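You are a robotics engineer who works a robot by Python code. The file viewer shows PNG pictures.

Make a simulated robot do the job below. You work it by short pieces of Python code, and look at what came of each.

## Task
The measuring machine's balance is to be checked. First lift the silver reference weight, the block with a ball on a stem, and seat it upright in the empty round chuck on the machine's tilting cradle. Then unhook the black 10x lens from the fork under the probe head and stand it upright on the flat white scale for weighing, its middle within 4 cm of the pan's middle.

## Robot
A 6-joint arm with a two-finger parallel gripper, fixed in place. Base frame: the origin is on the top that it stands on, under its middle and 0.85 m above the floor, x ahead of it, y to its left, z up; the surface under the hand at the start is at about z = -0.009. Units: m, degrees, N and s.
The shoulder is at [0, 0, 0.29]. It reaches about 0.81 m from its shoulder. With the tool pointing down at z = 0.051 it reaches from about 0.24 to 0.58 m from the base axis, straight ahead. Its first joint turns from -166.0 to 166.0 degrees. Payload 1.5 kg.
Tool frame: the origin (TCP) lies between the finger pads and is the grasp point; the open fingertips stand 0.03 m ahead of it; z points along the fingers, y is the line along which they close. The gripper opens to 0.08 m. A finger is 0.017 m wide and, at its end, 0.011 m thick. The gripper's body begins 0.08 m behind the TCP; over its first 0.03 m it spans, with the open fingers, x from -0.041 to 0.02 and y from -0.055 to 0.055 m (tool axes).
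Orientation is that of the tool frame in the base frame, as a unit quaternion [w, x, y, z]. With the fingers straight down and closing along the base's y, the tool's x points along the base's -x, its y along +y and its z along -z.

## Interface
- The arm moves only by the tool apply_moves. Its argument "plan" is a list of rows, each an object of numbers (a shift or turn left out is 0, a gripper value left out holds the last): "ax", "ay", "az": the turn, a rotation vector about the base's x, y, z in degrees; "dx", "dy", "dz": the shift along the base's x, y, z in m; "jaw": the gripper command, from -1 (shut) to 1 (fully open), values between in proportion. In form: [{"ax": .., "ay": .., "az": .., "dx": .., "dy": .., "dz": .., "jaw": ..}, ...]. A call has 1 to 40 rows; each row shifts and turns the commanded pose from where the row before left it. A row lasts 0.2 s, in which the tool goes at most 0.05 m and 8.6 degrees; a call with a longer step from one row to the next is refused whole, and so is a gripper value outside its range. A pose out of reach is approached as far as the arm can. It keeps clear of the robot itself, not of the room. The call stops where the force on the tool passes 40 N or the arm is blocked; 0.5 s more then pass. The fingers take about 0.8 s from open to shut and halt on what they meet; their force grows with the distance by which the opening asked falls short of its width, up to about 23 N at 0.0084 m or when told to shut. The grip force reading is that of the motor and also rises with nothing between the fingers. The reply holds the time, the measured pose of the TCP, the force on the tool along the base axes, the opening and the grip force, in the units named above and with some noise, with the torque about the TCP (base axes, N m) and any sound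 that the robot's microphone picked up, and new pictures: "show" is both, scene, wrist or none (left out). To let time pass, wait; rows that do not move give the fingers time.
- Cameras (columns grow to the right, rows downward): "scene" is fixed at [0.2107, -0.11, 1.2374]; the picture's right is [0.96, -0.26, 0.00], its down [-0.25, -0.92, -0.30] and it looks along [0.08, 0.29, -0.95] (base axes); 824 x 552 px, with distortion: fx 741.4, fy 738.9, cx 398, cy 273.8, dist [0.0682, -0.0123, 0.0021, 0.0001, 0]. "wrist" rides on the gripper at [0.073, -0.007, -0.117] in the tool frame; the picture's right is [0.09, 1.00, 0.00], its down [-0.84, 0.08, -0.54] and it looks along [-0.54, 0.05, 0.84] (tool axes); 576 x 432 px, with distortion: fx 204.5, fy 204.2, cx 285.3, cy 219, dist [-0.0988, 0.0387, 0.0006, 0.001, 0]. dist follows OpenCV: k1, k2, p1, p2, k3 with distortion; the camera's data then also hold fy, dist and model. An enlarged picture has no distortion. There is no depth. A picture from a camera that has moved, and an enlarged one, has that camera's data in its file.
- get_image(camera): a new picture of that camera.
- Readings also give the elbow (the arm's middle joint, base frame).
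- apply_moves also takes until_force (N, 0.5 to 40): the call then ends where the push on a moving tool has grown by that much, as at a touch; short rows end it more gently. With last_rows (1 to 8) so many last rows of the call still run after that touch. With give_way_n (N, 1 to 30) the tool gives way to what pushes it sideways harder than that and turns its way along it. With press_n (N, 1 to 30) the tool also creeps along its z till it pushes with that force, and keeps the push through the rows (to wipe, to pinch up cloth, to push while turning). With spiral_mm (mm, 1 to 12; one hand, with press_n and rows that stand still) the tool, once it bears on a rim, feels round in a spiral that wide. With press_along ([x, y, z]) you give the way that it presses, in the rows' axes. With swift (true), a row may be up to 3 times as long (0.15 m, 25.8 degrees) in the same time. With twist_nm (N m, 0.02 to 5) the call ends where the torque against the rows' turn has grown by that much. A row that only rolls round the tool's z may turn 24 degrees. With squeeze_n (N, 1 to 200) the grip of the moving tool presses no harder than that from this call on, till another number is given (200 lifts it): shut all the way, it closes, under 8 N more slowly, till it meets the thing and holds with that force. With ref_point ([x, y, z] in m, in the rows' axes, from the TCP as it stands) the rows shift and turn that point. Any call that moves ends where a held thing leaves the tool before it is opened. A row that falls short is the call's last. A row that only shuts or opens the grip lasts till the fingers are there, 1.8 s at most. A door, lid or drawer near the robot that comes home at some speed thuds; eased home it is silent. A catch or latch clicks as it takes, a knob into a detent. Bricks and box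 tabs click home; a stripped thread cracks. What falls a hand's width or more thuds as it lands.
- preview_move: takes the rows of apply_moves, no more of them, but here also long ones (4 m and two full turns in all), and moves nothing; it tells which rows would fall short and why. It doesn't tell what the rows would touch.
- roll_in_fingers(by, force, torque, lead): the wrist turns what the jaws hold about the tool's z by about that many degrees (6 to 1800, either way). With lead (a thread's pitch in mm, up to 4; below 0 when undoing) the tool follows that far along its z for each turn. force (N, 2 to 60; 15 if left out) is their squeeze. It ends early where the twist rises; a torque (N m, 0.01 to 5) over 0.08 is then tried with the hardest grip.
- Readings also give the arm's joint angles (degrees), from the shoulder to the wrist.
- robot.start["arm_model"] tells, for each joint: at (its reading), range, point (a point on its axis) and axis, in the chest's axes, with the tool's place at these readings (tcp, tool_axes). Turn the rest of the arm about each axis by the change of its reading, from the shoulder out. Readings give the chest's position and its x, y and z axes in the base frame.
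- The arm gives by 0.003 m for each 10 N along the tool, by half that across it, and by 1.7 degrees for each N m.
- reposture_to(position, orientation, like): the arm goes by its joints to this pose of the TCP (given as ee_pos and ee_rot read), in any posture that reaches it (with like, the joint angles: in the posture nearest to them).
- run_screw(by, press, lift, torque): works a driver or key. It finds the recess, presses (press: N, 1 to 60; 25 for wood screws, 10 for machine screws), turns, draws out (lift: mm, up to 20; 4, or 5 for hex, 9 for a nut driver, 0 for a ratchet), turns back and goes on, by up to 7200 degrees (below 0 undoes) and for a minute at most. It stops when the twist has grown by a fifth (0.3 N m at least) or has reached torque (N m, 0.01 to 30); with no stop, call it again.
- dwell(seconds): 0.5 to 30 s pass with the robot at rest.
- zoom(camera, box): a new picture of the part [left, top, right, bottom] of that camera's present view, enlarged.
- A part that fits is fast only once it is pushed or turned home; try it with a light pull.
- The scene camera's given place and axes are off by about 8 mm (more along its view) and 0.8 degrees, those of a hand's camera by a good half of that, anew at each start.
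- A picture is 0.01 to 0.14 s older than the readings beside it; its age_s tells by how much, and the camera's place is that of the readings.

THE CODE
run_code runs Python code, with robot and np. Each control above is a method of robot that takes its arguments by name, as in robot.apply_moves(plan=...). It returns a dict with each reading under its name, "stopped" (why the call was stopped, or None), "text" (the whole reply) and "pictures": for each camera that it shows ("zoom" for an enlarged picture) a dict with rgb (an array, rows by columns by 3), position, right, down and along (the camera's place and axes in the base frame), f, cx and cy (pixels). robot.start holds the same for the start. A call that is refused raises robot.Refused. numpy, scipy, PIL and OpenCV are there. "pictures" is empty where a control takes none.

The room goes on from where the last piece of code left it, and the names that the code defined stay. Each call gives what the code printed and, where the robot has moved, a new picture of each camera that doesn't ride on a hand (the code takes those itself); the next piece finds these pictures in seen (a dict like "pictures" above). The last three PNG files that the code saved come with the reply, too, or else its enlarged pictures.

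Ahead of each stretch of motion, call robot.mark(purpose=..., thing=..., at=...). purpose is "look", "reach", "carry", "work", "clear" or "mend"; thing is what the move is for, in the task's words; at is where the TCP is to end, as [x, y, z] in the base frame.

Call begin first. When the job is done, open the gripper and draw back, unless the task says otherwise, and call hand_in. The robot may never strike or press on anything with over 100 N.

Request:
begin()

```text
The code runs in /workdir/runs/start0.
t: 0.0
ee_pos: [0.2354, -0.054, 0.49]
ee_rot: [0.0, 0.0, 1.0, 0.0]
ft_force: [0.7, 0.1, 0.6]
wrist_torque: [-0.05, -0.01, 0.04]
opening: 0.08
grasp_force: 0.1
joint angles: [12.8, -7.7, 0.0, 77.4, -55.9, 142.7, -68.7]
elbow: [-0.0078, 0.0034, 0.593]
chest position: [0.0004, 0.0003, 0.2908]
chest axes: [[1.0, 0.0, 0.0], [0.0, 1.0, 0.0], [0.0, 0.0, 1.0]]
at 0 s; pictures: scene
```

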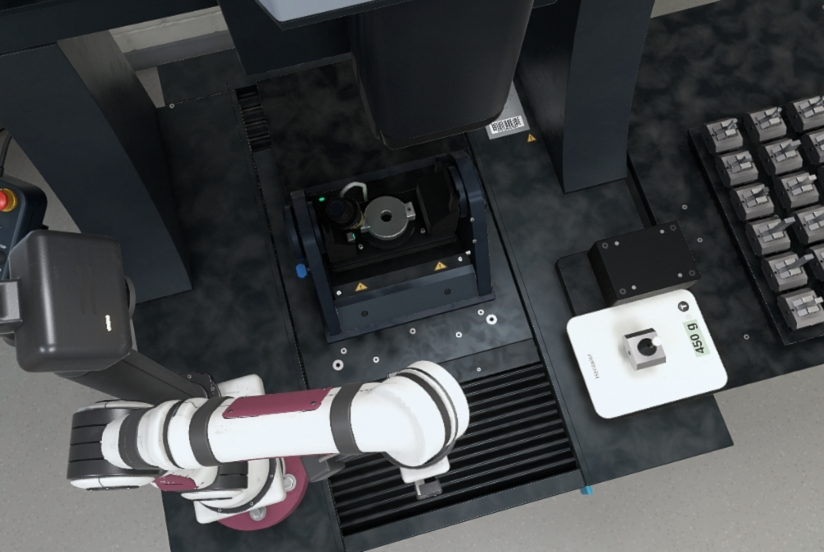

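```python
from PIL import Image
import cv2
print(robot.start.keys())
print(robot.start['arm_model'])
print(robot.start['text'])
def save(p,name):
    Image.fromarray(p['rgb']).save(name)
z1=robot.zoom(camera='scene',box=[290,140,490,290])['pictures']['zoom']; save(z1,'z1.png')
z2=robot.zoom(camera='scene',box=[560,275,740,425])['pictures']['zoom']; save(z2,'z2.png')
w0=robot.get_image(camera='wrist')['pictures']['wrist']; save(w0,'w0.png')
for p in (z1,z2,w0): print({k:v for k,v in p.items() if k!='rgb'}, p['rgb'].shape)
```

```text
dict_keys(['stopped', 'text', 't', 'ee_pos', 'ee_rot', 'ft_force', 'wrist_torque', 'opening', 'grasp_force', 'joint angles', 'elbow', 'chest position', 'chest axes', 'pictures', 'arm_model'])
{'at': [12.81, -7.71, 0.0, 77.44, -55.94, 142.66, -68.74], 'range': [[-164.0, 164.0], [-84.0, 118.0], [0.0, 0.0], [2.0, 147.0], [-164.0, 164.0], [-164.0, 164.0], [-172.0, 172.0]], 'point': [[0.0, 0.0, -0.1], [0.0, 0.0, 0.0], [-0.0118, 0.0027, 0.0892], [-0.0102, 0.0023, 0.3013], [0.0616, -0.014, 0.3605], [0.2358, -0.0536, 0.4265], [0.2358, -0.0536, 0.3565]], 'axis': [[0.0, 0.0, -1.0], [0.2216, 0.9751, 0.0], [0.0, 0.0, 0.0], [0.2216, 0.9751, 0.0], [0.9148, -0.2079, 0.3464], [0.8073, 0.3138, -0.4997], [0.0005, 0.0002, -1.0]], 'slides': [False, False, False, False, False, False, False], 'tcp': [0.2359, -0.0535, 0.2015], 'tool_axes': [[-1.0, 0.0003, -0.0005], [0.0003, 1.0, 0.0002], [0.0005, 0.0002, -1.0]]}
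t: 0.0
ee_pos: [0.2354, -0.054, 0.49]
ee_rot: [0.0, 0.0, 1.0, 0.0]
ft_force: [0.7, 0.1, 0.6]
wrist_torque: [-0.05, -0.01, 0.04]
opening: 0.08
grasp_force: 0.1
joint angles: [12.8, -7.7, 0.0, 77.4, -55.9, 142.7, -68.7]
elbow: [-0.0078, 0.0034, 0.593]
chest position: [0.0004, 0.0003, 0.2908]
chest axes: [[1.0, 0.0, 0.0], [0.0, 1.0, 0.0], [0.0, 0.0, 1.0]]
{'position': array([ 0.2107, -0.11  ,  1.2374]), 'right': array([ 0.9649, -0.2626,  0.    ]), 'down': array([-0.2501, -0.919 , -0.3049]), 'along': array([ 0.08  ,  0.2942, -0.9524]), 'f': 2708.7, 'cx': 441.1, 'cy': 489.9, 'age_s': 0.034} (549, 824, 3)
{'position': array([ 0.2107, -0.11  ,  1.2374]), 'right': array([ 0.9649, -0.2626,  0.    ]), 'down': array([-0.2501, -0.919 , -0.3049]), 'along': array([ 0.08  ,  0.2942, -0.9524]), 'f': 2722.1, 'cx': -502.7, 'cy': -3.4, 'age_s': 0.034} (549, 824, 3)
{'position': array([ 0.1632, -0.0595,  0.6081]), 'right': array([-9.120e-02,  9.959e-01, -8.000e-04]), 'down': array([0.8361, 0.0771, 0.5431]), 'along': array([ 0.5409,  0.0488, -0.8396]), 'f': 204.5, 'cx': 285.3, 'cy': 219.0, 'fy': 204.2, 'dist': array([-0.0988,  0.0387,  0.0006,  0.001 ,  0.    ]), 'model': 'radial', 'age_s': 0.031} (432, 576, 3)
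at 0 s; pictures: z1.png, z2.png, w0.png
```

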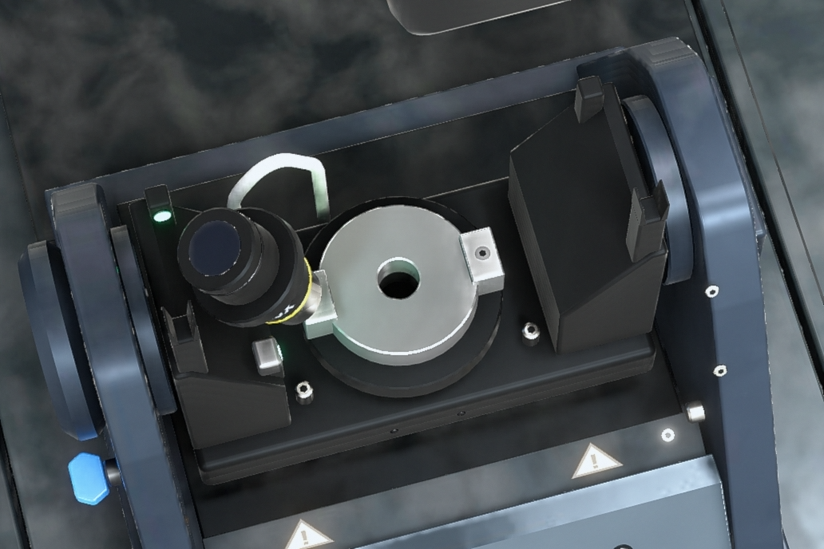

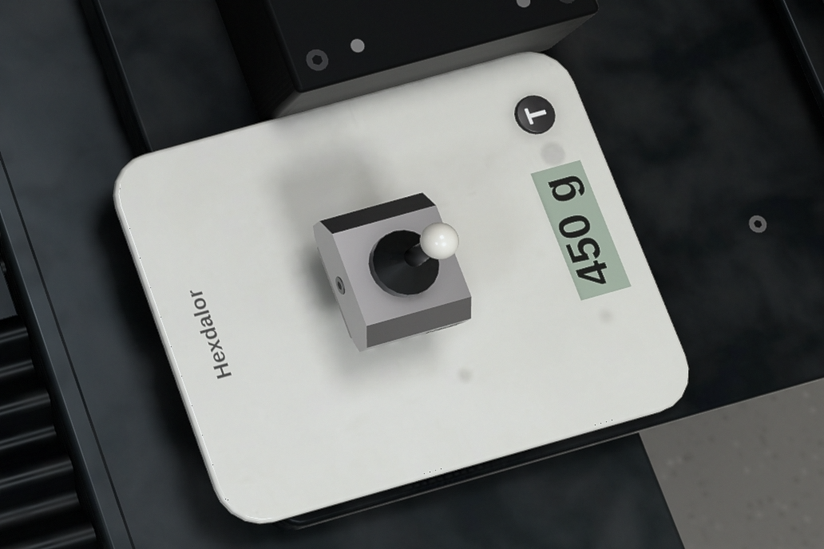

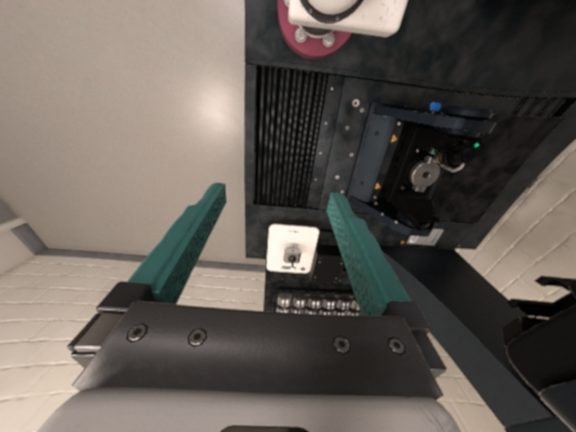

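```python
def zoom(cam,box,name=None,gamma=1.0):
    p=robot.zoom(camera=cam,box=box)['pictures']['zoom']
    if name:
        im=(255*(p['rgb']/255.)**gamma).astype(np.uint8)
        Image.fromarray(im).save(name)
    return p
sl=zoom('scene',[305,170,425,250],'a.png',0.6)
wl=zoom('wrist',[395,125,495,200],'b.png',0.6)
ww=zoom('wrist',[250,215,340,285],'c.png')
for p in (sl,wl,ww): print({k:v for k,v in p.items() if k!='rgb'}, p['rgb'].shape)
```

```text
{'position': array([ 0.2107, -0.11  ,  1.2374]), 'right': array([ 0.9649, -0.2626,  0.    ]), 'down': array([-0.2501, -0.919 , -0.3049]), 'along': array([ 0.08  ,  0.2942, -0.9524]), 'f': 5078.5, 'cx': 637.7, 'cy': 713.0, 'age_s': 0.034} (549, 824, 3)
{'position': array([ 0.1632, -0.0595,  0.6081]), 'right': array([-9.120e-02,  9.959e-01, -8.000e-04]), 'down': array([0.8361, 0.0771, 0.5431]), 'along': array([ 0.5409,  0.0488, -0.8396]), 'f': 1065.9, 'cx': -586.7, 'cy': 530.0, 'age_s': 0.031} (435, 576, 3)
{'position': array([ 0.1632, -0.0595,  0.6081]), 'right': array([-9.120e-02,  9.959e-01, -8.000e-04]), 'down': array([0.8361, 0.0771, 0.5431]), 'along': array([ 0.5409,  0.0488, -0.8396]), 'f': 1249.6, 'cx': 227.6, 'cy': 24.7, 'age_s': 0.031} (435, 576, 3)
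at 0 s; pictures: a.png, b.png, c.png
```

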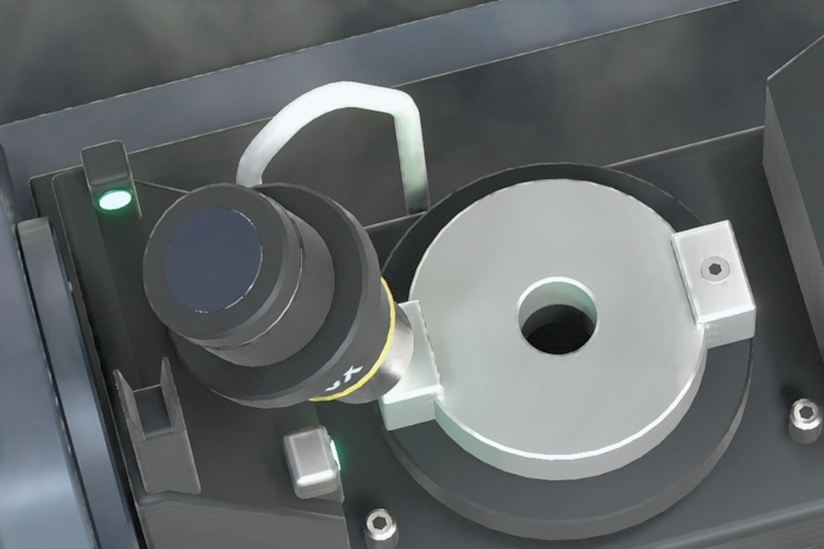

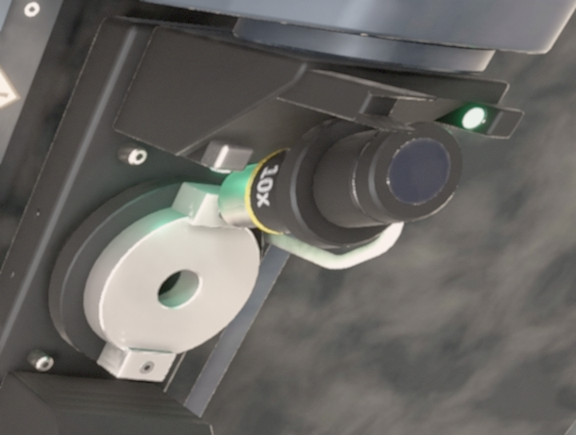

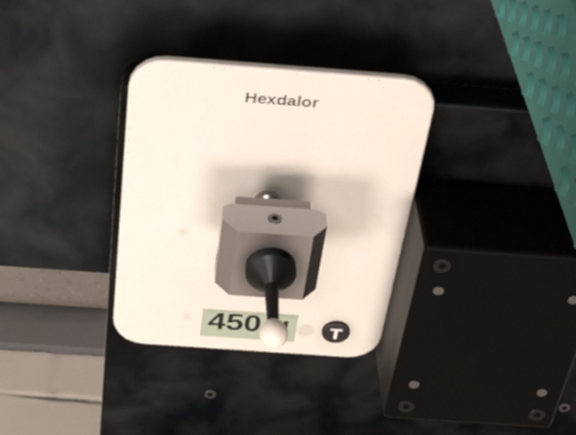

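```python
wh=zoom('wrist',[436,240,576,400],'a.png',0.45)
wh2=zoom('wrist',[346,80,576,270],'b.png',0.5)
sh=zoom('scene',[230,0,630,270],'c.png',0.5)
```

```text
at 0 s; pictures: a.png, b.png, c.png
```

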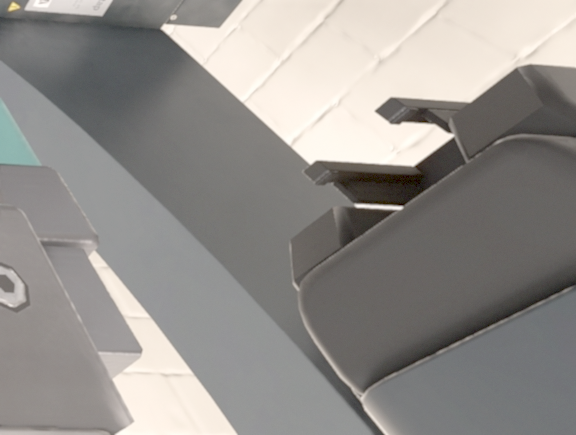

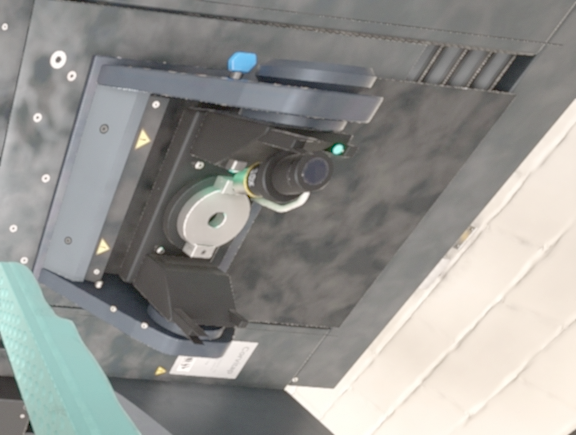

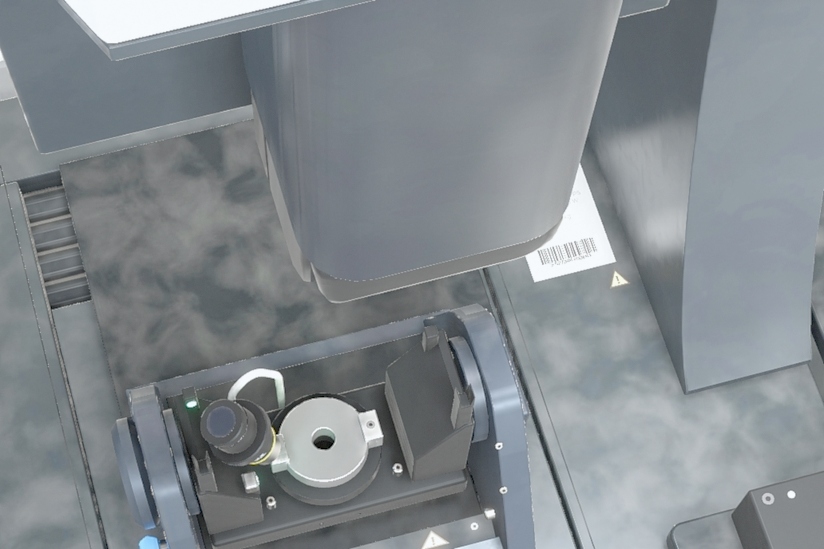

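```python
np.set_printoptions(precision=4,suppress=True)
def ray(p,uv):
    u,v=uv
    if 'dist' in p and p['dist'] is not None:
        K=np.array([[p['f'],0,p['cx']],[0,p.get('fy',p['f']),p['cy']],[0,0,1]])
        x,y=cv2.undistortPointsIter(np.array([[[u,v]]],float),K,np.array(p['dist']),None,None,(cv2.TERM_CRITERIA_COUNT|cv2.TERM_CRITERIA_EPS,100,1e-9))[0,0]
    else:
        x=(u-p['cx'])/p['f']; y=(v-p['cy'])/p['f']
    d=np.array(p['along'])+x*np.array(p['right'])+y*np.array(p['down'])
    return np.array(p['position']),d/np.linalg.norm(d)
def tri(*obs):
    A=np.zeros((3,3));b=np.zeros(3);rs=[]
    for p,uv in obs:
        o,d=ray(p,uv);M=np.eye(3)-np.outer(d,d);A+=M;b+=M@o;rs.append((o,M))
    X=np.linalg.solve(A,b)
    return X,[round(float(np.linalg.norm(M@(X-o))),4) for o,M in rs]
def onz(p,uv,z):
    o,d=ray(p,uv);return o+d*(z-o[2])/d[2]
def proj(p,X):
    X=np.atleast_2d(X)-p['position']
    c=np.stack([X@p['right'],X@p['down'],X@p['along']],1)
    x=c[:,0]/c[:,2];y=c[:,1]/c[:,2]
    if 'dist' in p and p['dist'] is not None:
        k1,k2,p1,p2,k3=p['dist'];r2=x*x+y*y;g=1+k1*r2+k2*r2**2+k3*r2**3
        x,y=x*g+2*p1*x*y+p2*(r2+2*x*x),y*g+p1*(r2+2*y*y)+2*p2*x*y
    return np.stack([p['f']*x+p['cx'],p.get('fy',p['f'])*y+p['cy']],1)
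print('lens top',tri((sl,(213,260)),(wl,(420,172))))
print('hole',tri((sl,(558,315)),(wl,(179,289))))
print('screw',tri((sl,(715,269)),(wl,(147,367))))
print('led',tri((sl,(115,200)),(wl,(474,118))))
print('bolt',tri((sl,(379,522)),(wl,(137,156))))
print('bolt2',tri((sl,(805,412)),(wl,(44,361))))
print('x',tri((sl,(352,375)),(wl,(262,200))))
print('ball',tri((z2,(439,241)),(ww,(273,333))))
print('T',tri((z2,(535,115)),(ww,(336,331))))
print('side screw',tri((z2,(340,286)),(ww,(275,218))))
print('d',tri((z2,(211,337)),(ww,(281,101))))
print('spot',tri((z2,(465,376)),(ww,(183,232))))
print('ring',tri((z2,(758,224)),(ww,(210,394))))
for uv in [(315,172),(388,110)]: print(ray(wh,uv))
```

```text
lens top (array([0.2359, 0.3457, 0.1782]), [0.0005, 0.0005])
hole (array([0.3177, 0.3496, 0.0822]), [0.0022, 0.0022])
screw (array([0.3574, 0.3474, 0.0905]), [0.0028, 0.0028])
led (array([0.2178, 0.3763, 0.155 ]), [0.0001, 0.0001])
bolt (array([0.2633, 0.3232, 0.0441]), [0.0017, 0.0017])
bolt2 (array([0.3741, 0.3198, 0.0503]), [0.0034, 0.0034])
x (array([0.262 , 0.33  , 0.1284]), [0.0009, 0.0009])
ball (array([0.6439, 0.0157, 0.1527]), [0.008, 0.008])
T (array([0.75  , 0.0716, 0.0464]), [0.0085, 0.0085])
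side screw (array([0.6208, 0.0161, 0.0902]), [0.008, 0.008])
d (array([0.5735, 0.0151, 0.0461]), [0.0076, 0.0076])
spot (array([ 0.6729, -0.0317,  0.0502]), [0.0085, 0.0085])
ring (array([ 0.8334, -0.0014,  0.0327]), [0.0093, 0.0093])
(array([ 0.1632, -0.0595,  0.6081]), array([ 0.4993,  0.7797, -0.378 ]))
(array([ 0.1632, -0.0595,  0.6081]), array([ 0.4089,  0.8208, -0.3989]))
at 0 s; pictures: none, as the robot has not moved
```

```python
wf=zoom('wrist',[496,265,576,335],'a.png',0.45)
sl2=zoom('scene',[312,180,387,250],'b.png',0.5)
wl2=zoom('wrist',[420,135,485,180],'c.png',0.5)
```

```text
at 0 s; pictures: a.png, b.png, c.png
```

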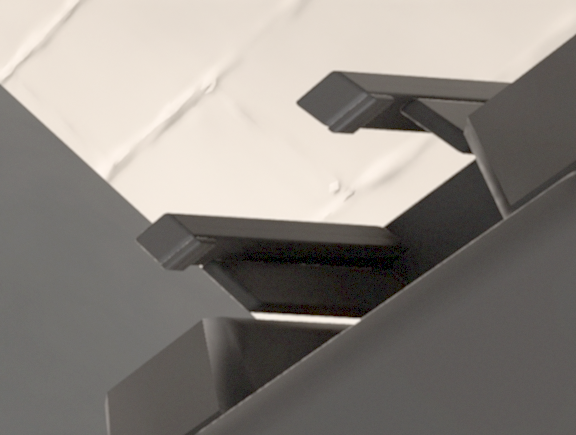

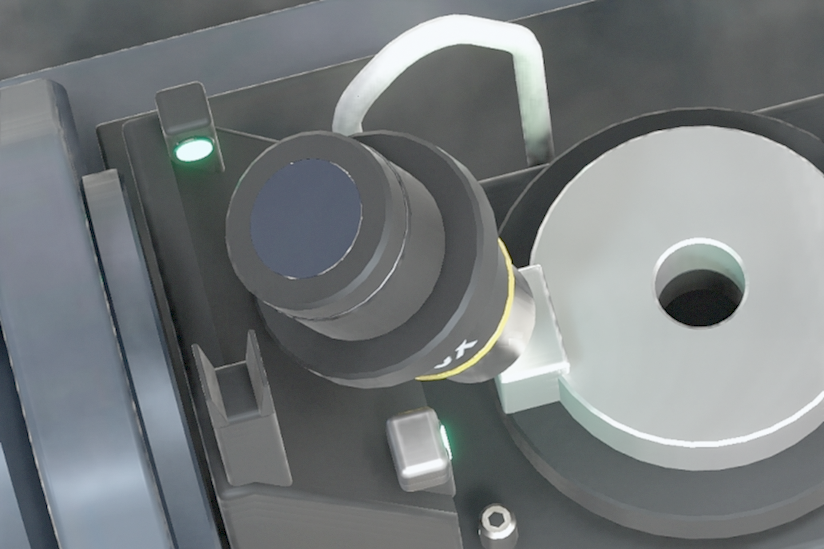

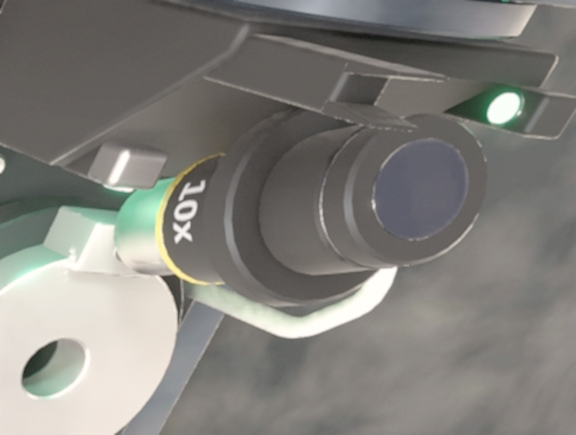

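```python
s0=robot.get_image(camera='scene')['pictures']['scene']
sa=zoom('scene',[315,250,515,385],'a.png',0.7)
wa=zoom('wrist',[300,70,420,210],'b.png',0.7)
sb=zoom('scene',[570,195,770,330],'c.png',0.7)
print(wa['rgb'].shape)
```

```text
(435, 576, 3)
at 0 s; pictures: a.png, b.png, c.png
```

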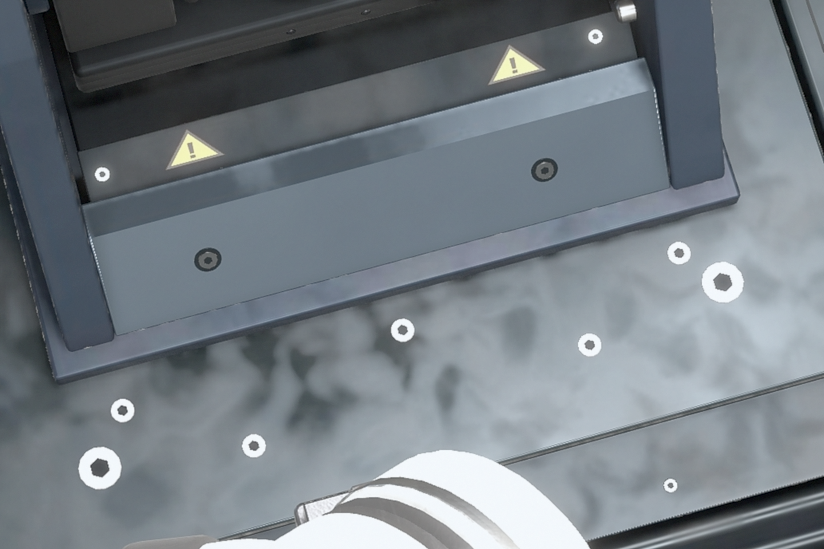

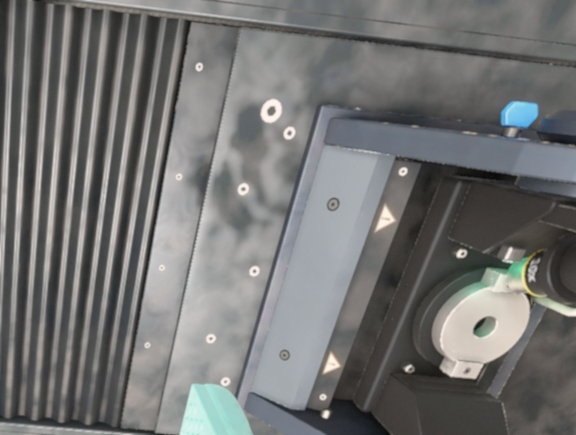

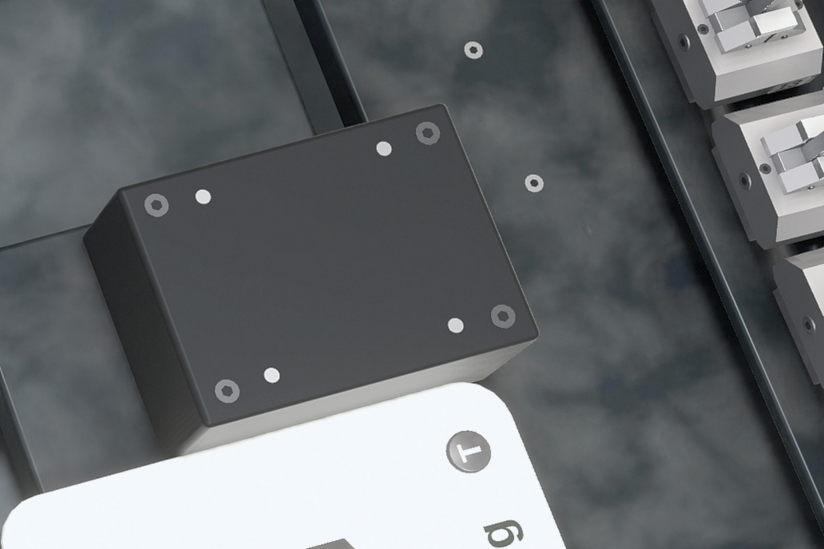

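```python
from scipy.spatial.transform import Rotation as Rot
from scipy.optimize import least_squares
OBS={}
def add(n,p,uv): OBS.setdefault(n,[]).append((p,uv))
for n,a,b in [('s1',(99.5,468),(271,110.5)),('s2',(122.5,410.5),(289,133)),('s3',(253.5,446),(243,189)),('s4',(402.5,330),(254,271)),('s5',(589.5,345),(211,338.5)),('s6',(679,253),(225.5,381.5)),('s7',(670.5,485),(147,345)),('s8',(102,174),(403,171.5)),('s9',(595.5,36.5),(323,397)),('s10',(208,259.5),(333,204)),('s11',(544.5,170),(284.5,355))]:
    add(n,sa,a);add(n,wa,b)
for n,a,b in [('ltop',(213,260),(420,172)),('hole',(558,315),(179,289)),('cscrew',(715,269),(147,367)),('led',(115,200),(474,118)),('bolt',(379,522),(137,156)),('bolt2',(805,412),(44,361))]:
    add(n,sl,a);add(n,wl,b)
for n,a,b in [('ball',(439,241),(273,333)),('T',(535,115),(336,331)),('wscrew',(340,286),(275,218)),('ring',(758,224),(210,394))]:
    add(n,z2,a);add(n,ww,b)
for n,a,b in [('b1',(272,375.5),(438,291)),('b2',(455.5,325.5),(414,385)),('b3',(384,148.5),(542,393)),('b4',(203,197),(573,300))]:
    add(n,sb,a);add(n,ww,b)
CAL={'s':np.zeros(6),'w':np.zeros(6)}
def isscene(p): return p['position'][2]>1.2
def corr(p,cal=None):
    cal=cal or CAL
    c=cal['s' if isscene(p) else 'w']
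    R=np.stack([p['right'],p['down'],p['along']],1)
    R2=R@Rot.from_rotvec(c[3:]).as_matrix()
    q={k:v for k,v in p.items()}
    q['position']=np.array(p['position'])+R@c[:3];q['right'],q['down'],q['along']=R2.T
    return q
def ctri(*obs): return tri(*[(corr(p),uv) for p,uv in obs])
def conz(p,uv,z): return onz(corr(p),uv,z)
def cproj(p,X): return proj(corr(p),X)
def BA():
    names=[n for n in OBS if len(OBS[n])>1]
    def res(x):
        cal={'s':x[:6],'w':x[6:12]}
        r=list(x[:3]/[0.005,0.005,0.008])+list(x[3:6]/np.radians(0.5))+list(x[6:9]/0.003)+list(x[9:12]/np.radians(0.3))
        P={}
        for n in names:
            ob=[(corr(p,cal),uv) for p,uv in OBS[n]]
            X,_=tri(*ob);P[n]=X
            for p,uv in ob:
                o,d=ray(p,uv);v=X-o;v/=np.linalg.norm(v)
                r+=list(np.cross(v,d)/(0.0004 if isscene(p) else 0.001))
        zs=[P['s%d'%i][2] for i in range(1,7)];r+=list((zs-np.mean(zs))/0.001)
        zs=[P['b%d'%i][2] for i in range(1,5)];r+=list((zs-np.mean(zs))/0.001)
        res.P=P
        return np.array(r)
    s=least_squares(res,np.zeros(12),x_scale=0.003)
    CAL['s']=s.x[:6];CAL['w']=s.x[6:]
    res(s.x);print('cost',s.cost,CAL)
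    return res.P
P=BA()
for n in P: print(n,P[n],ctri(*OBS[n])[1])
AM=robot.start['arm_model']
def fk(q,full=False):
    R=np.eye(3);t=np.zeros(3);pts=[]
    for i in range(7):
        a=np.array(AM['axis'][i]);p=np.array(AM['point'][i])
        pts.append(R@p+t+[0,0,0.29])
        if np.linalg.norm(a)==0: continue
        Ri=Rot.from_rotvec(a/np.linalg.norm(a)*np.radians(q[i]-AM['at'][i])).as_matrix()
        t=t+R@(p-Ri@p);R=R@Ri
    pos=R@np.array(AM['tcp'])+t+[0,0,0.29];Rt=R@np.array(AM['tool_axes']).T
    return (pos,Rt,pts) if full else (pos,Rt)
def ik(pos,Rt,q0):
    idx=[0,1,3,4,5,6];rg=np.array(AM['range'])[idx]
    def f(x):
        q=np.zeros(7);q[idx]=x;p,R=fk(q)
        return np.r_[(p-pos)*10,Rot.from_matrix(R@Rt.T).as_rotvec()]
    s=least_squares(f,np.clip(np.array(q0)[idx],rg[:,0]+.01,rg[:,1]-.01),bounds=(rg[:,0],rg[:,1]))
    q=np.zeros(7);q[idx]=s.x;return q,np.linalg.norm(s.fun)
R0=np.diag([-1.,1,-1])
def Rtool(psi,th): return Rot.from_euler('z',psi,degrees=True).as_matrix()@Rot.from_euler('y',-th,degrees=True).as_matrix()@R0
print(Rtool(0,20))
q=robot.start['joint angles']
for pos,ps,th in [((0.35,-0.03,0.4),0,8),((0.5,0,0.27),0,15),((0.645,0.015,0.08),0,22),((0.318,0.35,0.12),0,22)]:
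    q,e=ik(np.array(pos),Rtool(ps,th),q);print(q,e)
```

```text
cost 3.0083834422135385 {'s': array([-0.0012,  0.003 , -0.002 , -0.0085,  0.0006,  0.0037]), 'w': array([ 0.0009,  0.0007,  0.0004,  0.0006,  0.0025, -0.0003])}
s1 [0.1704 0.1279 0.0098] [0.0001, 0.0001]
s2 [0.1855 0.1484 0.0108] [0.0, 0.0]
s3 [0.2338 0.1196 0.0112] [0.0, 0.0]
s4 [0.3064 0.1505 0.0098] [0.0001, 0.0001]
s5 [0.3794 0.1236 0.0109] [0.0002, 0.0002]
s6 [0.4273 0.1515 0.0101] [0.0001, 0.0001]
s7 [0.3958 0.0594 0.0029] [0.0002, 0.0002]
s8 [0.2024 0.2343 0.0613] [0.0001, 0.0001]
s9 [0.4122 0.2371 0.0621] [0.0001, 0.0001]
s10 [0.235  0.1935 0.0414] [0.0002, 0.0002]
s11 [0.3786 0.1931 0.0418] [0.0, 0.0]
ltop [0.2314 0.3209 0.207 ] [0.0, 0.0]
hole [0.3087 0.3226 0.1188] [0.0, 0.0]
cscrew [0.3469 0.322  0.124 ] [0.0001, 0.0001]
led [0.2142 0.3501 0.1849] [0.0, 0.0]
bolt [0.2561 0.2936 0.0905] [0.0002, 0.0002]
bolt2 [0.3623 0.2945 0.0881] [0.0001, 0.0001]
ball [0.6362 0.0093 0.1595] [0.0002, 0.0002]
T [0.7397 0.0637 0.0561] [0.0001, 0.0001]
wscrew [0.6126 0.0094 0.0989] [0.0001, 0.0001]
ring [ 0.8254 -0.0079  0.0382] [0.0002, 0.0002]
b1 [0.6574 0.1068 0.0998] [0.0, 0.0]
b2 [0.7342 0.1066 0.1005] [0.0001, 0.0001]
b3 [0.7344 0.184  0.1002] [0.0, 0.0]
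b4 [0.6572 0.184  0.0999] [0.0, 0.0]
[[-0.9397  0.      0.342 ]
 [ 0.      1.      0.    ]
 [-0.342   0.     -0.9397]]
[  5.3865   2.0047   0.      87.1708 -29.8916  99.658  -36.0682] 6.404844637126256e-13
[  0.0068  27.5693   0.      79.7469 -18.5441  67.7026 -18.5462] 1.9119909307603722e-11
[ -1.5259  69.1005   0.      43.5915 -14.7572  52.8267 -11.9628] 8.157658122489046e-13
[-56.2648  37.3008   0.      99.0316 -43.111   41.1993  70.9854] 2.3859041420826163e-11
at 0 s; pictures: none, as the robot has not moved
```

```python
from scipy.spatial.transform import Slerp, RotationSpline
from scipy.interpolate import CubicSpline, PchipInterpolator
def qR(q): return Rot.from_quat([q[1],q[2],q[3],q[0]]).as_matrix()
ST={'p':np.array(robot.start['ee_pos'],float),'R':qR(robot.start['ee_rot']),'last':robot.start}
def path(wps,v=0.04,w=7.0,nmin=3):
    ps=[ST['p']]+[np.array(a,float) for a,b in wps];Rs=[ST['R']]+[b for a,b in wps]
    ts=[0]
    for i in range(1,len(ps)):
        ts.append(ts[-1]+max(np.linalg.norm(ps[i]-ps[i-1])/v,np.degrees(Rot.from_matrix(Rs[i]@Rs[i-1].T).magnitude())/w,0.05))
    ts=np.array(ts);sp=PchipInterpolator(ts,np.array(ps));sr=Slerp(ts,Rot.from_matrix(np.array(Rs)))
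    n=max(nmin,int(np.ceil(ts[-1]+1.5)))
    while True:
        wt=np.minimum(1,np.minimum(np.arange(n)+1,n-np.arange(n))/2.5)
        tt=np.minimum(np.r_[0,np.cumsum(wt)]/wt.sum()*ts[-1],ts[-1])
        PP=sp(tt);RR=sr(tt)
        if np.linalg.norm(np.diff(PP,axis=0),axis=1).max()<0.049: break
        n+=1
    return PP,RR.as_matrix()
def rows_of(PP,RR,jaw=None):
    rows=[]
    for i in range(1,len(PP)):
        d=PP[i]-PP[i-1];a=np.degrees(Rot.from_matrix(RR[i]@RR[i-1].T).as_rotvec())
        r=dict(dx=float(d[0]),dy=float(d[1]),dz=float(d[2]),ax=float(a[0]),ay=float(a[1]),az=float(a[2]))
        if jaw is not None: r['jaw']=float(jaw)
        rows.append(r)
    return rows
def go(wps,jaw=None,v=0.04,w=7.0,nmin=3,**kw):
    PP,RR=path(wps,v,w,nmin)
    r=robot.apply_moves(plan=rows_of(PP,RR,jaw),**kw)
    ST['last']=r
    if r['stopped']: ST['p']=np.array(r['ee_pos']);ST['R']=qR(r['ee_rot'])
    else: ST['p']=PP[-1];ST['R']=RR[-1]
    print(r['text']);print('cmd',PP[-1],'rot err',np.degrees(Rot.from_matrix(qR(r['ee_rot'])@RR[-1].T).as_rotvec()))
    return r
def zat(cam,X,half,name=None,gamma=0.6,base=None):
    base=base or robot.get_image(camera=cam)['pictures'][cam]
    u,v=cproj(base,X)[0];H,W=base['rgb'].shape[:2];hv=half*H/W
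    u=np.clip(u,half,W-half);v=np.clip(v,hv,H-hv)
    return zoom(cam,[int(u-half),int(v-hv),int(u+half),int(v+hv)],name,gamma)
robot.mark(purpose='reach',thing='silver reference weight',at=[0.632,0.01,0.11])
r=go([((0.47,-0.012,0.30),Rtool(0,14))])
w1=robot.get_image(camera='wrist')['pictures']['wrist'];save(w1,'a.png')
w1w=zat('wrist',[0.66,0.04,0.1],75,'b.png',0.9,w1)
w1c=zat('wrist',[0.3,0.26,0.08],90,'c.png',0.6,w1)
```

```text
t: 2.5
ee_pos: [0.4704, -0.0105, 0.3017]
ee_rot: [0.122, 0.002, 0.993, -0.002]
ft_force: [-0.5, 1.0, 0.8]
wrist_torque: [0.01, -0.01, -0.01]
opening: 0.08
grasp_force: 0.1
joint angles: [1.4, 21.6, 0.0, 82.3, -20.3, 73.2, -21.6]
elbow: [0.1364, -0.0027, 0.5556]
joints allow a turn about the tool's z of: [190.0, -150.0]
chest position: [0.0004, 0.0003, 0.2908]
chest axes: [[1.0, 0.0, 0.0], [0.0, 1.0, 0.0], [0.0, 0.0, 1.0]]
cmd [ 0.47  -0.012  0.3  ] rot err [-0.1995 -0.0085 -0.2553]
at 2 s; pictures: scene, a.png, b.png, c.png
```

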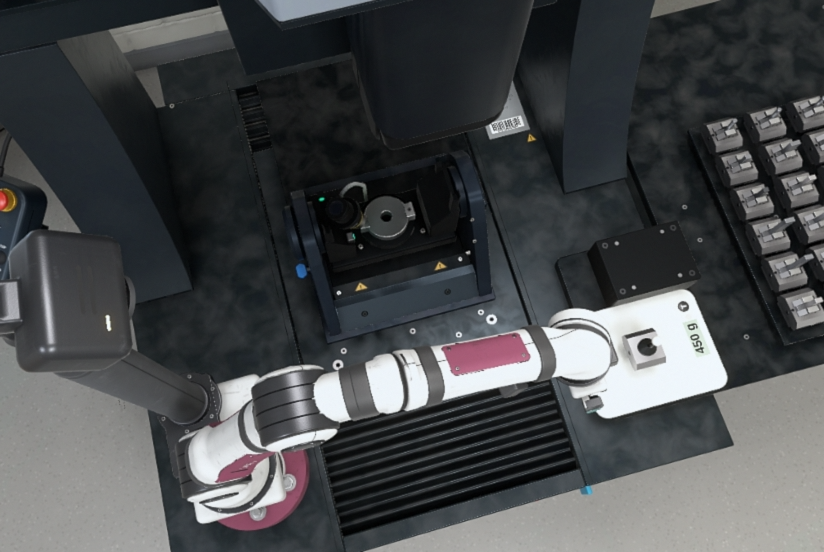

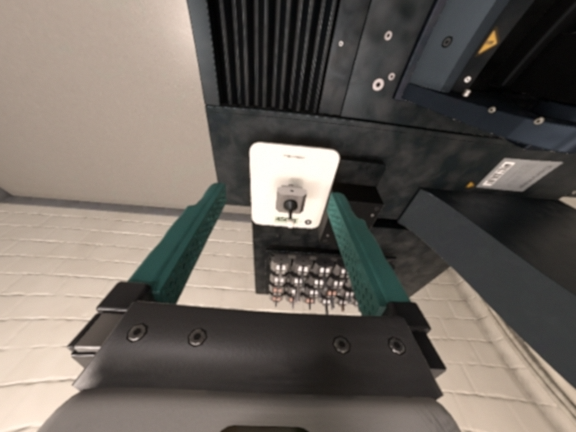

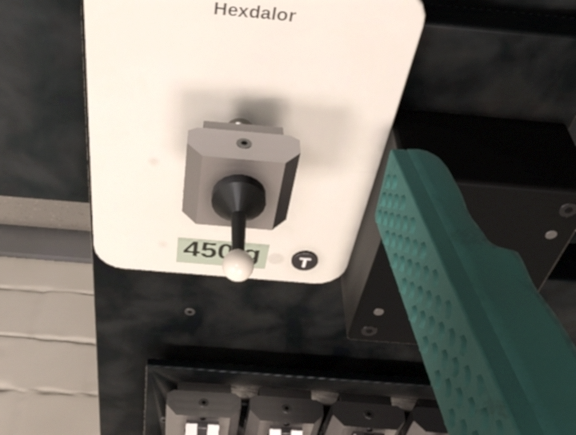

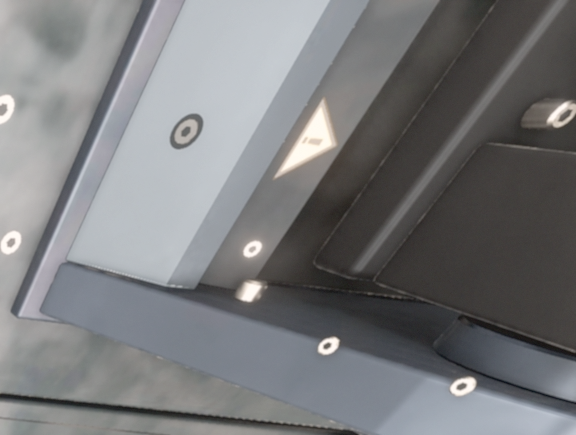

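```python
for n,b in [('ball',(238,265.5)),('T',(304.5,260.5)),('wscrew',(244,143)),('ring',(190,311.5)),('b2',(378.5,312)),('b4',(551.5,235))]: add(n,w1w,b)
for n,b in [('s11',(186,131.5)),('s9',(252,248.5)),('s6',(10.5,242.5)),('bolt2',(565,113))]: add(n,w1c,b)
add('f1',z1,(720,371));add('f1',w1c,(328.5,346));add('f2',z1,(712,291.5));add('f2',w1c,(462.5,386))
P=BA()
for n in P: print(n,P[n],ctri(*OBS[n])[1])
w1x=zat('wrist',P['wscrew']+[0.02,0,0.01],36,'a.png',0.9,w1)
w1y=zoom('wrist',[320,15,420,100],'b.png',0.7)
sx=zat('scene',P['wscrew']+[0.02,0,0.01],50,'c.png',0.9)
```

```text
cost 6.055530320640032 {'s': array([-0.0009,  0.0031,  0.0014, -0.0099, -0.0011,  0.0014]), 'w': array([ 0.0007,  0.0006,  0.0016,  0.0038,  0.0032, -0.0034])}
s1 [0.1686 0.1269 0.0085] [0.0002, 0.0002]
s2 [0.1837 0.1474 0.0096] [0.0, 0.0]
s3 [0.2321 0.1188 0.0097] [0.0, 0.0]
s4 [0.3044 0.1498 0.0085] [0.0, 0.0]
s5 [0.3774 0.1231 0.0096] [0.0002, 0.0002]
s6 [0.4251 0.1511 0.0085] [0.0001, 0.0001, 0.0001]
s7 [0.3939 0.059  0.0017] [0.0002, 0.0002]
s8 [0.2004 0.233  0.0606] [0.0, 0.0]
s9 [0.41   0.2367 0.06  ] [0.0, 0.0003, 0.0002]
s10 [0.233  0.1924 0.0405] [0.0002, 0.0002]
s11 [0.3765 0.1926 0.0402] [0.0, 0.0001, 0.0001]
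ltop [0.2294 0.3194 0.2063] [0.0, 0.0]
hole [0.3063 0.3214 0.1178] [0.0, 0.0]
cscrew [0.3445 0.3209 0.1229] [0.0001, 0.0001]
led [0.2121 0.3484 0.1842] [0.0, 0.0]
bolt [0.2539 0.2923 0.0898] [0.0002, 0.0002]
bolt2 [0.359  0.2922 0.0901] [0.0005, 0.0007, 0.0004]
ball [0.634  0.0099 0.1581] [0.0001, 0.0002, 0.0001]
T [0.7371 0.0644 0.0544] [0.0, 0.0001, 0.0001]
wscrew [0.6104 0.0098 0.0974] [0.0001, 0.0001, 0.0001]
ring [ 0.8233 -0.0067  0.0356] [0.0001, 0.0004, 0.0003]
b1 [0.6549 0.1071 0.098 ] [0.0001, 0.0001]
b2 [0.7319 0.1073 0.0979] [0.0001, 0.0002, 0.0002]
b3 [0.7318 0.1845 0.0979] [0.0, 0.0]
b4 [0.6545 0.1842 0.098 ] [0.0001, 0.0001, 0.0001]
f1 [0.4287 0.2386 0.1282] [0.0001, 0.0001]
f2 [0.4288 0.2626 0.1632] [0.0, 0.0]
at 2 s; pictures: a.png, b.png, c.png
```

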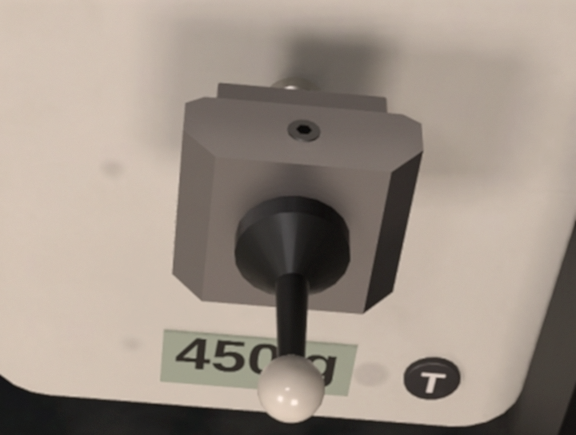

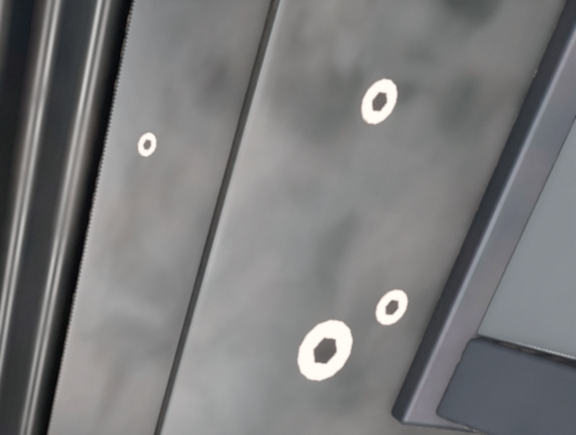

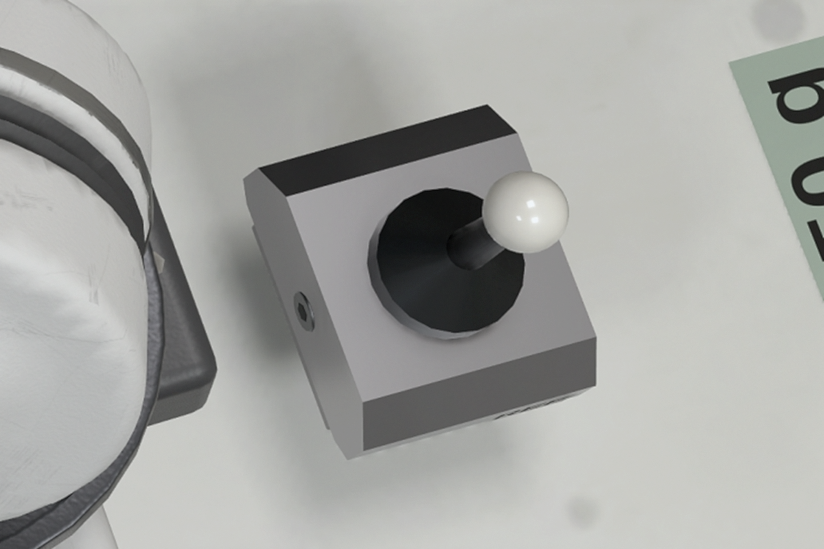

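```python
add('s7',w1y,(147,144.5));add('s5',w1y,(379,101.5));add('s6',w1y,(391.5,307));add('s12',w1y,(325,350));add('s12',sa,(722.5,282))
add('ball',w1x,(291.5,388.5));add('ball',sx,(525.5,212));add('wscrew',w1x,(303.5,130));add('wscrew',sx,(302.5,311))
P=BA()
for n in ['hole','ball','T','ltop','wscrew']: print(n,P[n])
for n,a,b in [('top -x-y',(363,401),(216,156)),('top -x+y',(287,196),(392,171)),('top +x-y',(596,337),(202,301)),('top +x+y',(517,133),(363,314)),('side -x-y',(363,451),(200,135)),('side -x+y',(258,167),(422,152)),('side +x-y',(596,386),(173,274)),('side +x+y',(488,104),(393,292)),('low -x-y',(348,460),(185,103)),('low -x+y',(244,179),(422,122)),('plate -y',(329,430),(219,83)),('plate +y',(252,226),(386,97))]:
    print(n,ctri((sx,a),(w1x,b)))
zp=P['T'][2]
for uv in [(165,362),(342,97),(625,215),(468,470)]: print('pan',conz(z2,uv,zp))
zc=P['hole'][2]
for uv in [(517,320),(600,312),(558,277),(558,355),(411,318),(558,180),(558,458)]: print('chuck',conz(sl,uv,zc)-P['hole'])
for uv in [(672,234),(727,221),(752,308),(697,322),(417,302),(440,387),(385,402)]: print('clamp',conz(sl,uv,P['cscrew'][2])-P['hole'])
print('post',ctri((sl2,(252,331)),(wl2,(416,128))),ctri((sl2,(195,346)),(wl2,(444,77))))
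print('ledtop',ctri((sl2,(180,100)),(wl2,(555,117))))
print('sensor',ctri((sl2,(417,440)),(wl2,(140,168))))
print('cable',ctri((sl2,(455,28)),(wl2,(345,310))))
for z in (0.4,0.45,0.5,0.55): print(z,[conz(sh,uv,z) for uv in [(335,303),(545,252),(330,280),(555,228)]])
for uv in [(298,102),(137,238)]:
    o,d=ray(corr(wf),uv);print([o+d*(y-o[1])/d[1] for y in (0.2,0.25,0.3)])
for uv in [(300,300),(500,138),(365,398)]:
    o,d=ray(corr(wh),uv);print('head',[o+d*(y-o[1])/d[1] for y in (0.2,0.25,0.3)])
```

```text
cost 6.234784161834358 {'s': array([-0.0009,  0.0031,  0.0016, -0.0099, -0.0011,  0.0015]), 'w': array([ 0.0008,  0.0006,  0.0016,  0.0038,  0.0031, -0.0035])}
hole [0.3063 0.3213 0.1178]
ball [0.634  0.0099 0.158 ]
T [0.7369 0.0643 0.0546]
ltop [0.2294 0.3193 0.2063]
wscrew [0.6102 0.0098 0.0977]
top -x-y (array([ 0.6112, -0.0102,  0.1087]), [0.0, 0.0])
top -x+y (array([0.6113, 0.0304, 0.1084]), [0.0, 0.0])
top +x-y (array([ 0.6573, -0.0103,  0.1095]), [0.0001, 0.0001])
top +x+y (array([0.6572, 0.0302, 0.1095]), [0.0, 0.0])
side -x-y (array([ 0.6109, -0.0163,  0.1013]), [0.0021, 0.0021])
side -x+y (array([0.6104, 0.0378, 0.1017]), [0.0002, 0.0002])
side +x-y (array([ 0.6575, -0.0181,  0.1005]), [0.0002, 0.0002])
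side +x+y (array([0.6576, 0.0382, 0.1003]), [0.0, 0.0])
low -x-y (array([ 0.6109, -0.0184,  0.0906]), [0.0, 0.0])
low -x+y (array([0.6114, 0.0382, 0.0892]), [0.0001, 0.0001])
plate -y (array([ 0.6141, -0.0107,  0.0774]), [0.0002, 0.0002])
plate +y (array([0.6137, 0.0304, 0.0776]), [0.0, 0.0])
pan [0.5402 0.0029 0.0546]
pan [0.6566 0.0949 0.0546]
pan [0.7583 0.011  0.0546]
pan [ 0.6503 -0.0757  0.0546]
chuck [-0.0096  0.0013 -0.    ]
chuck [ 0.0098 -0.0019 -0.    ]
chuck [ 0.0025  0.0093 -0.    ]
chuck [-0.0026 -0.0098 -0.    ]
chuck [-0.0336  0.0084 -0.    ]
chuck [ 0.009   0.0333 -0.    ]
chuck [-0.0093 -0.0347  0.    ]
clamp [0.0308 0.0107 0.0051]
clamp [0.0443 0.0105 0.0051]
clamp [ 0.044  -0.0123  0.0051]
clamp [ 0.0306 -0.0123  0.0051]
clamp [-0.0315  0.0099  0.0051]
clamp [-0.0317 -0.0121  0.0051]
clamp [-0.0451 -0.0124  0.0051]
post (array([0.2137, 0.2925, 0.2244]), [0.0002, 0.0002]) (array([0.2029, 0.2925, 0.224 ]), [0.0001, 0.0001])
ledtop (array([0.2121, 0.3569, 0.1896]), [0.0002, 0.0002])
sensor (array([0.2401, 0.2903, 0.1522]), [0.0003, 0.0003])
cable (array([0.2719, 0.3775, 0.1436]), [0.002, 0.002])
0.4 [array([0.3113, 0.2955, 0.4   ]), array([0.445 , 0.2947, 0.4   ]), array([0.3124, 0.3113, 0.4   ]), array([0.456 , 0.3089, 0.4   ])]
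0.45 [array([0.3052, 0.2711, 0.45  ]), array([0.4309, 0.2704, 0.45  ]), array([0.3062, 0.2859, 0.45  ]), array([0.4412, 0.2837, 0.45  ])]
0.5 [array([0.2991, 0.2466, 0.5   ]), array([0.4168, 0.246 , 0.5   ]), array([0.3   , 0.2606, 0.5   ]), array([0.4264, 0.2585, 0.5   ])]
0.55 [array([0.2929, 0.2222, 0.55  ]), array([0.4026, 0.2216, 0.55  ]), array([0.2939, 0.2352, 0.55  ]), array([0.4116, 0.2333, 0.55  ])]
[array([0.2943, 0.2   , 0.4792]), array([0.3194, 0.25  , 0.4545]), array([0.3445, 0.3   , 0.4297])]
[array([0.331 , 0.2   , 0.4791]), array([0.3632, 0.25  , 0.4544]), array([0.3954, 0.3   , 0.4297])]
head [array([0.3726, 0.2   , 0.5083]), array([0.4128, 0.25  , 0.4892]), array([0.453 , 0.3   , 0.4701])]
head [array([0.278 , 0.2   , 0.5032]), array([0.2999, 0.25  , 0.4831]), array([0.3218, 0.3   , 0.463 ])]
head [array([0.3788, 0.2   , 0.5373]), array([0.4203, 0.25  , 0.5238]), array([0.4617, 0.3   , 0.5103])]
at 2 s; pictures: none, as the robot has not moved
```

```python
def yellow(p):
    h=cv2.cvtColor(p['rgb'],cv2.COLOR_RGB2HSV)
    m=(h[...,0]>18)&(h[...,0]<36)&(h[...,1]>110)&(h[...,2]>70)
    v,u=np.nonzero(m);return np.c_[u,v]
def frame(a):
    a=a/np.linalg.norm(a);e1=np.cross([0,1,0],a);e1/=np.linalg.norm(e1);return e1,np.cross(a,e1),a
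def circ_res(p,uvs,c,a,r):
    p=corr(p);out=[]
    for uv in uvs:
        o,d=ray(p,uv);X=o+d*((c-o)@a)/(d@a);out.append(np.linalg.norm(X-c)-r)
    return out
ys=yellow(sl2);yw=yellow(wl2);print(len(ys),len(yw),ys.min(0),ys.max(0),yw.min(0),yw.max(0))
ys=ys[::10];yw=yw[::8]
gs=[(251,222),(310,160),(362,213),(303,277),(268,178),(348,178),(345,256),(264,260)]
gw=[(374,192),(426,138),(467,182),(415,239),(390,155),(456,150),(452,220),(384,225)]
def f(x):
    c=x[:3];a=np.array([x[3],x[4],1]);a/=np.linalg.norm(a)
    return np.r_[np.array(circ_res(sl2,gs,c,a,x[5])+circ_res(wl2,gw,c,a,x[5]))*3,circ_res(sl2,ys,c-a*x[6],a,x[7]),circ_res(wl2,yw,c-a*x[6],a,x[7])]*1000
s=least_squares(f,np.r_[P['ltop'],-0.45,0,0.012,0.07,0.018],loss='soft_l1');print(s.x,s.cost)
LC=s.x[:3];LA=np.array([s.x[3],s.x[4],1]);LA/=np.linalg.norm(LA);print(LA,np.degrees(np.arccos(LA[2])))
def overlay(p,prof,c,a,name,gamma=0.5,sc=1):
    im=np.ascontiguousarray((255*(p['rgb']/255.)**gamma).astype(np.uint8));e1,e2,a=frame(a)
    im=cv2.resize(im,None,fx=sc,fy=sc,interpolation=cv2.INTER_CUBIC)
    t=np.linspace(0,2*np.pi,60)
    for i,(d,r) in enumerate(prof):
        X=c-a*d+r*(np.outer(np.cos(t),e1)+np.outer(np.sin(t),e2))
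        for u,v in (cproj(p,X)+0.5)*sc-0.5: cv2.circle(im,(int(round(u)),int(round(v))),1,[(255,0,0),(0,255,0),(0,160,255),(255,0,255)][i%4],-1)
    Image.fromarray(im).save(name)
prof=[(0,s.x[5]),(0.002,0.018),(0.033,0.017),(0.035,0.025),(s.x[6],s.x[7]),(0.088,0.014)]
overlay(sl2,prof,LC,LA,'a.png');overlay(wl2,prof,LC,LA,'b.png',sc=1.5)
```

```text
863 852 [417 239] [514 379] [155 160] [205 283]
[ 0.2293  0.3198  0.2051 -0.406   0.0023  0.0116  0.0576  0.0172] 19.97395662569854
[-0.3762  0.0021  0.9265] 22.098480530900773
at 2 s; pictures: a.png, b.png
```

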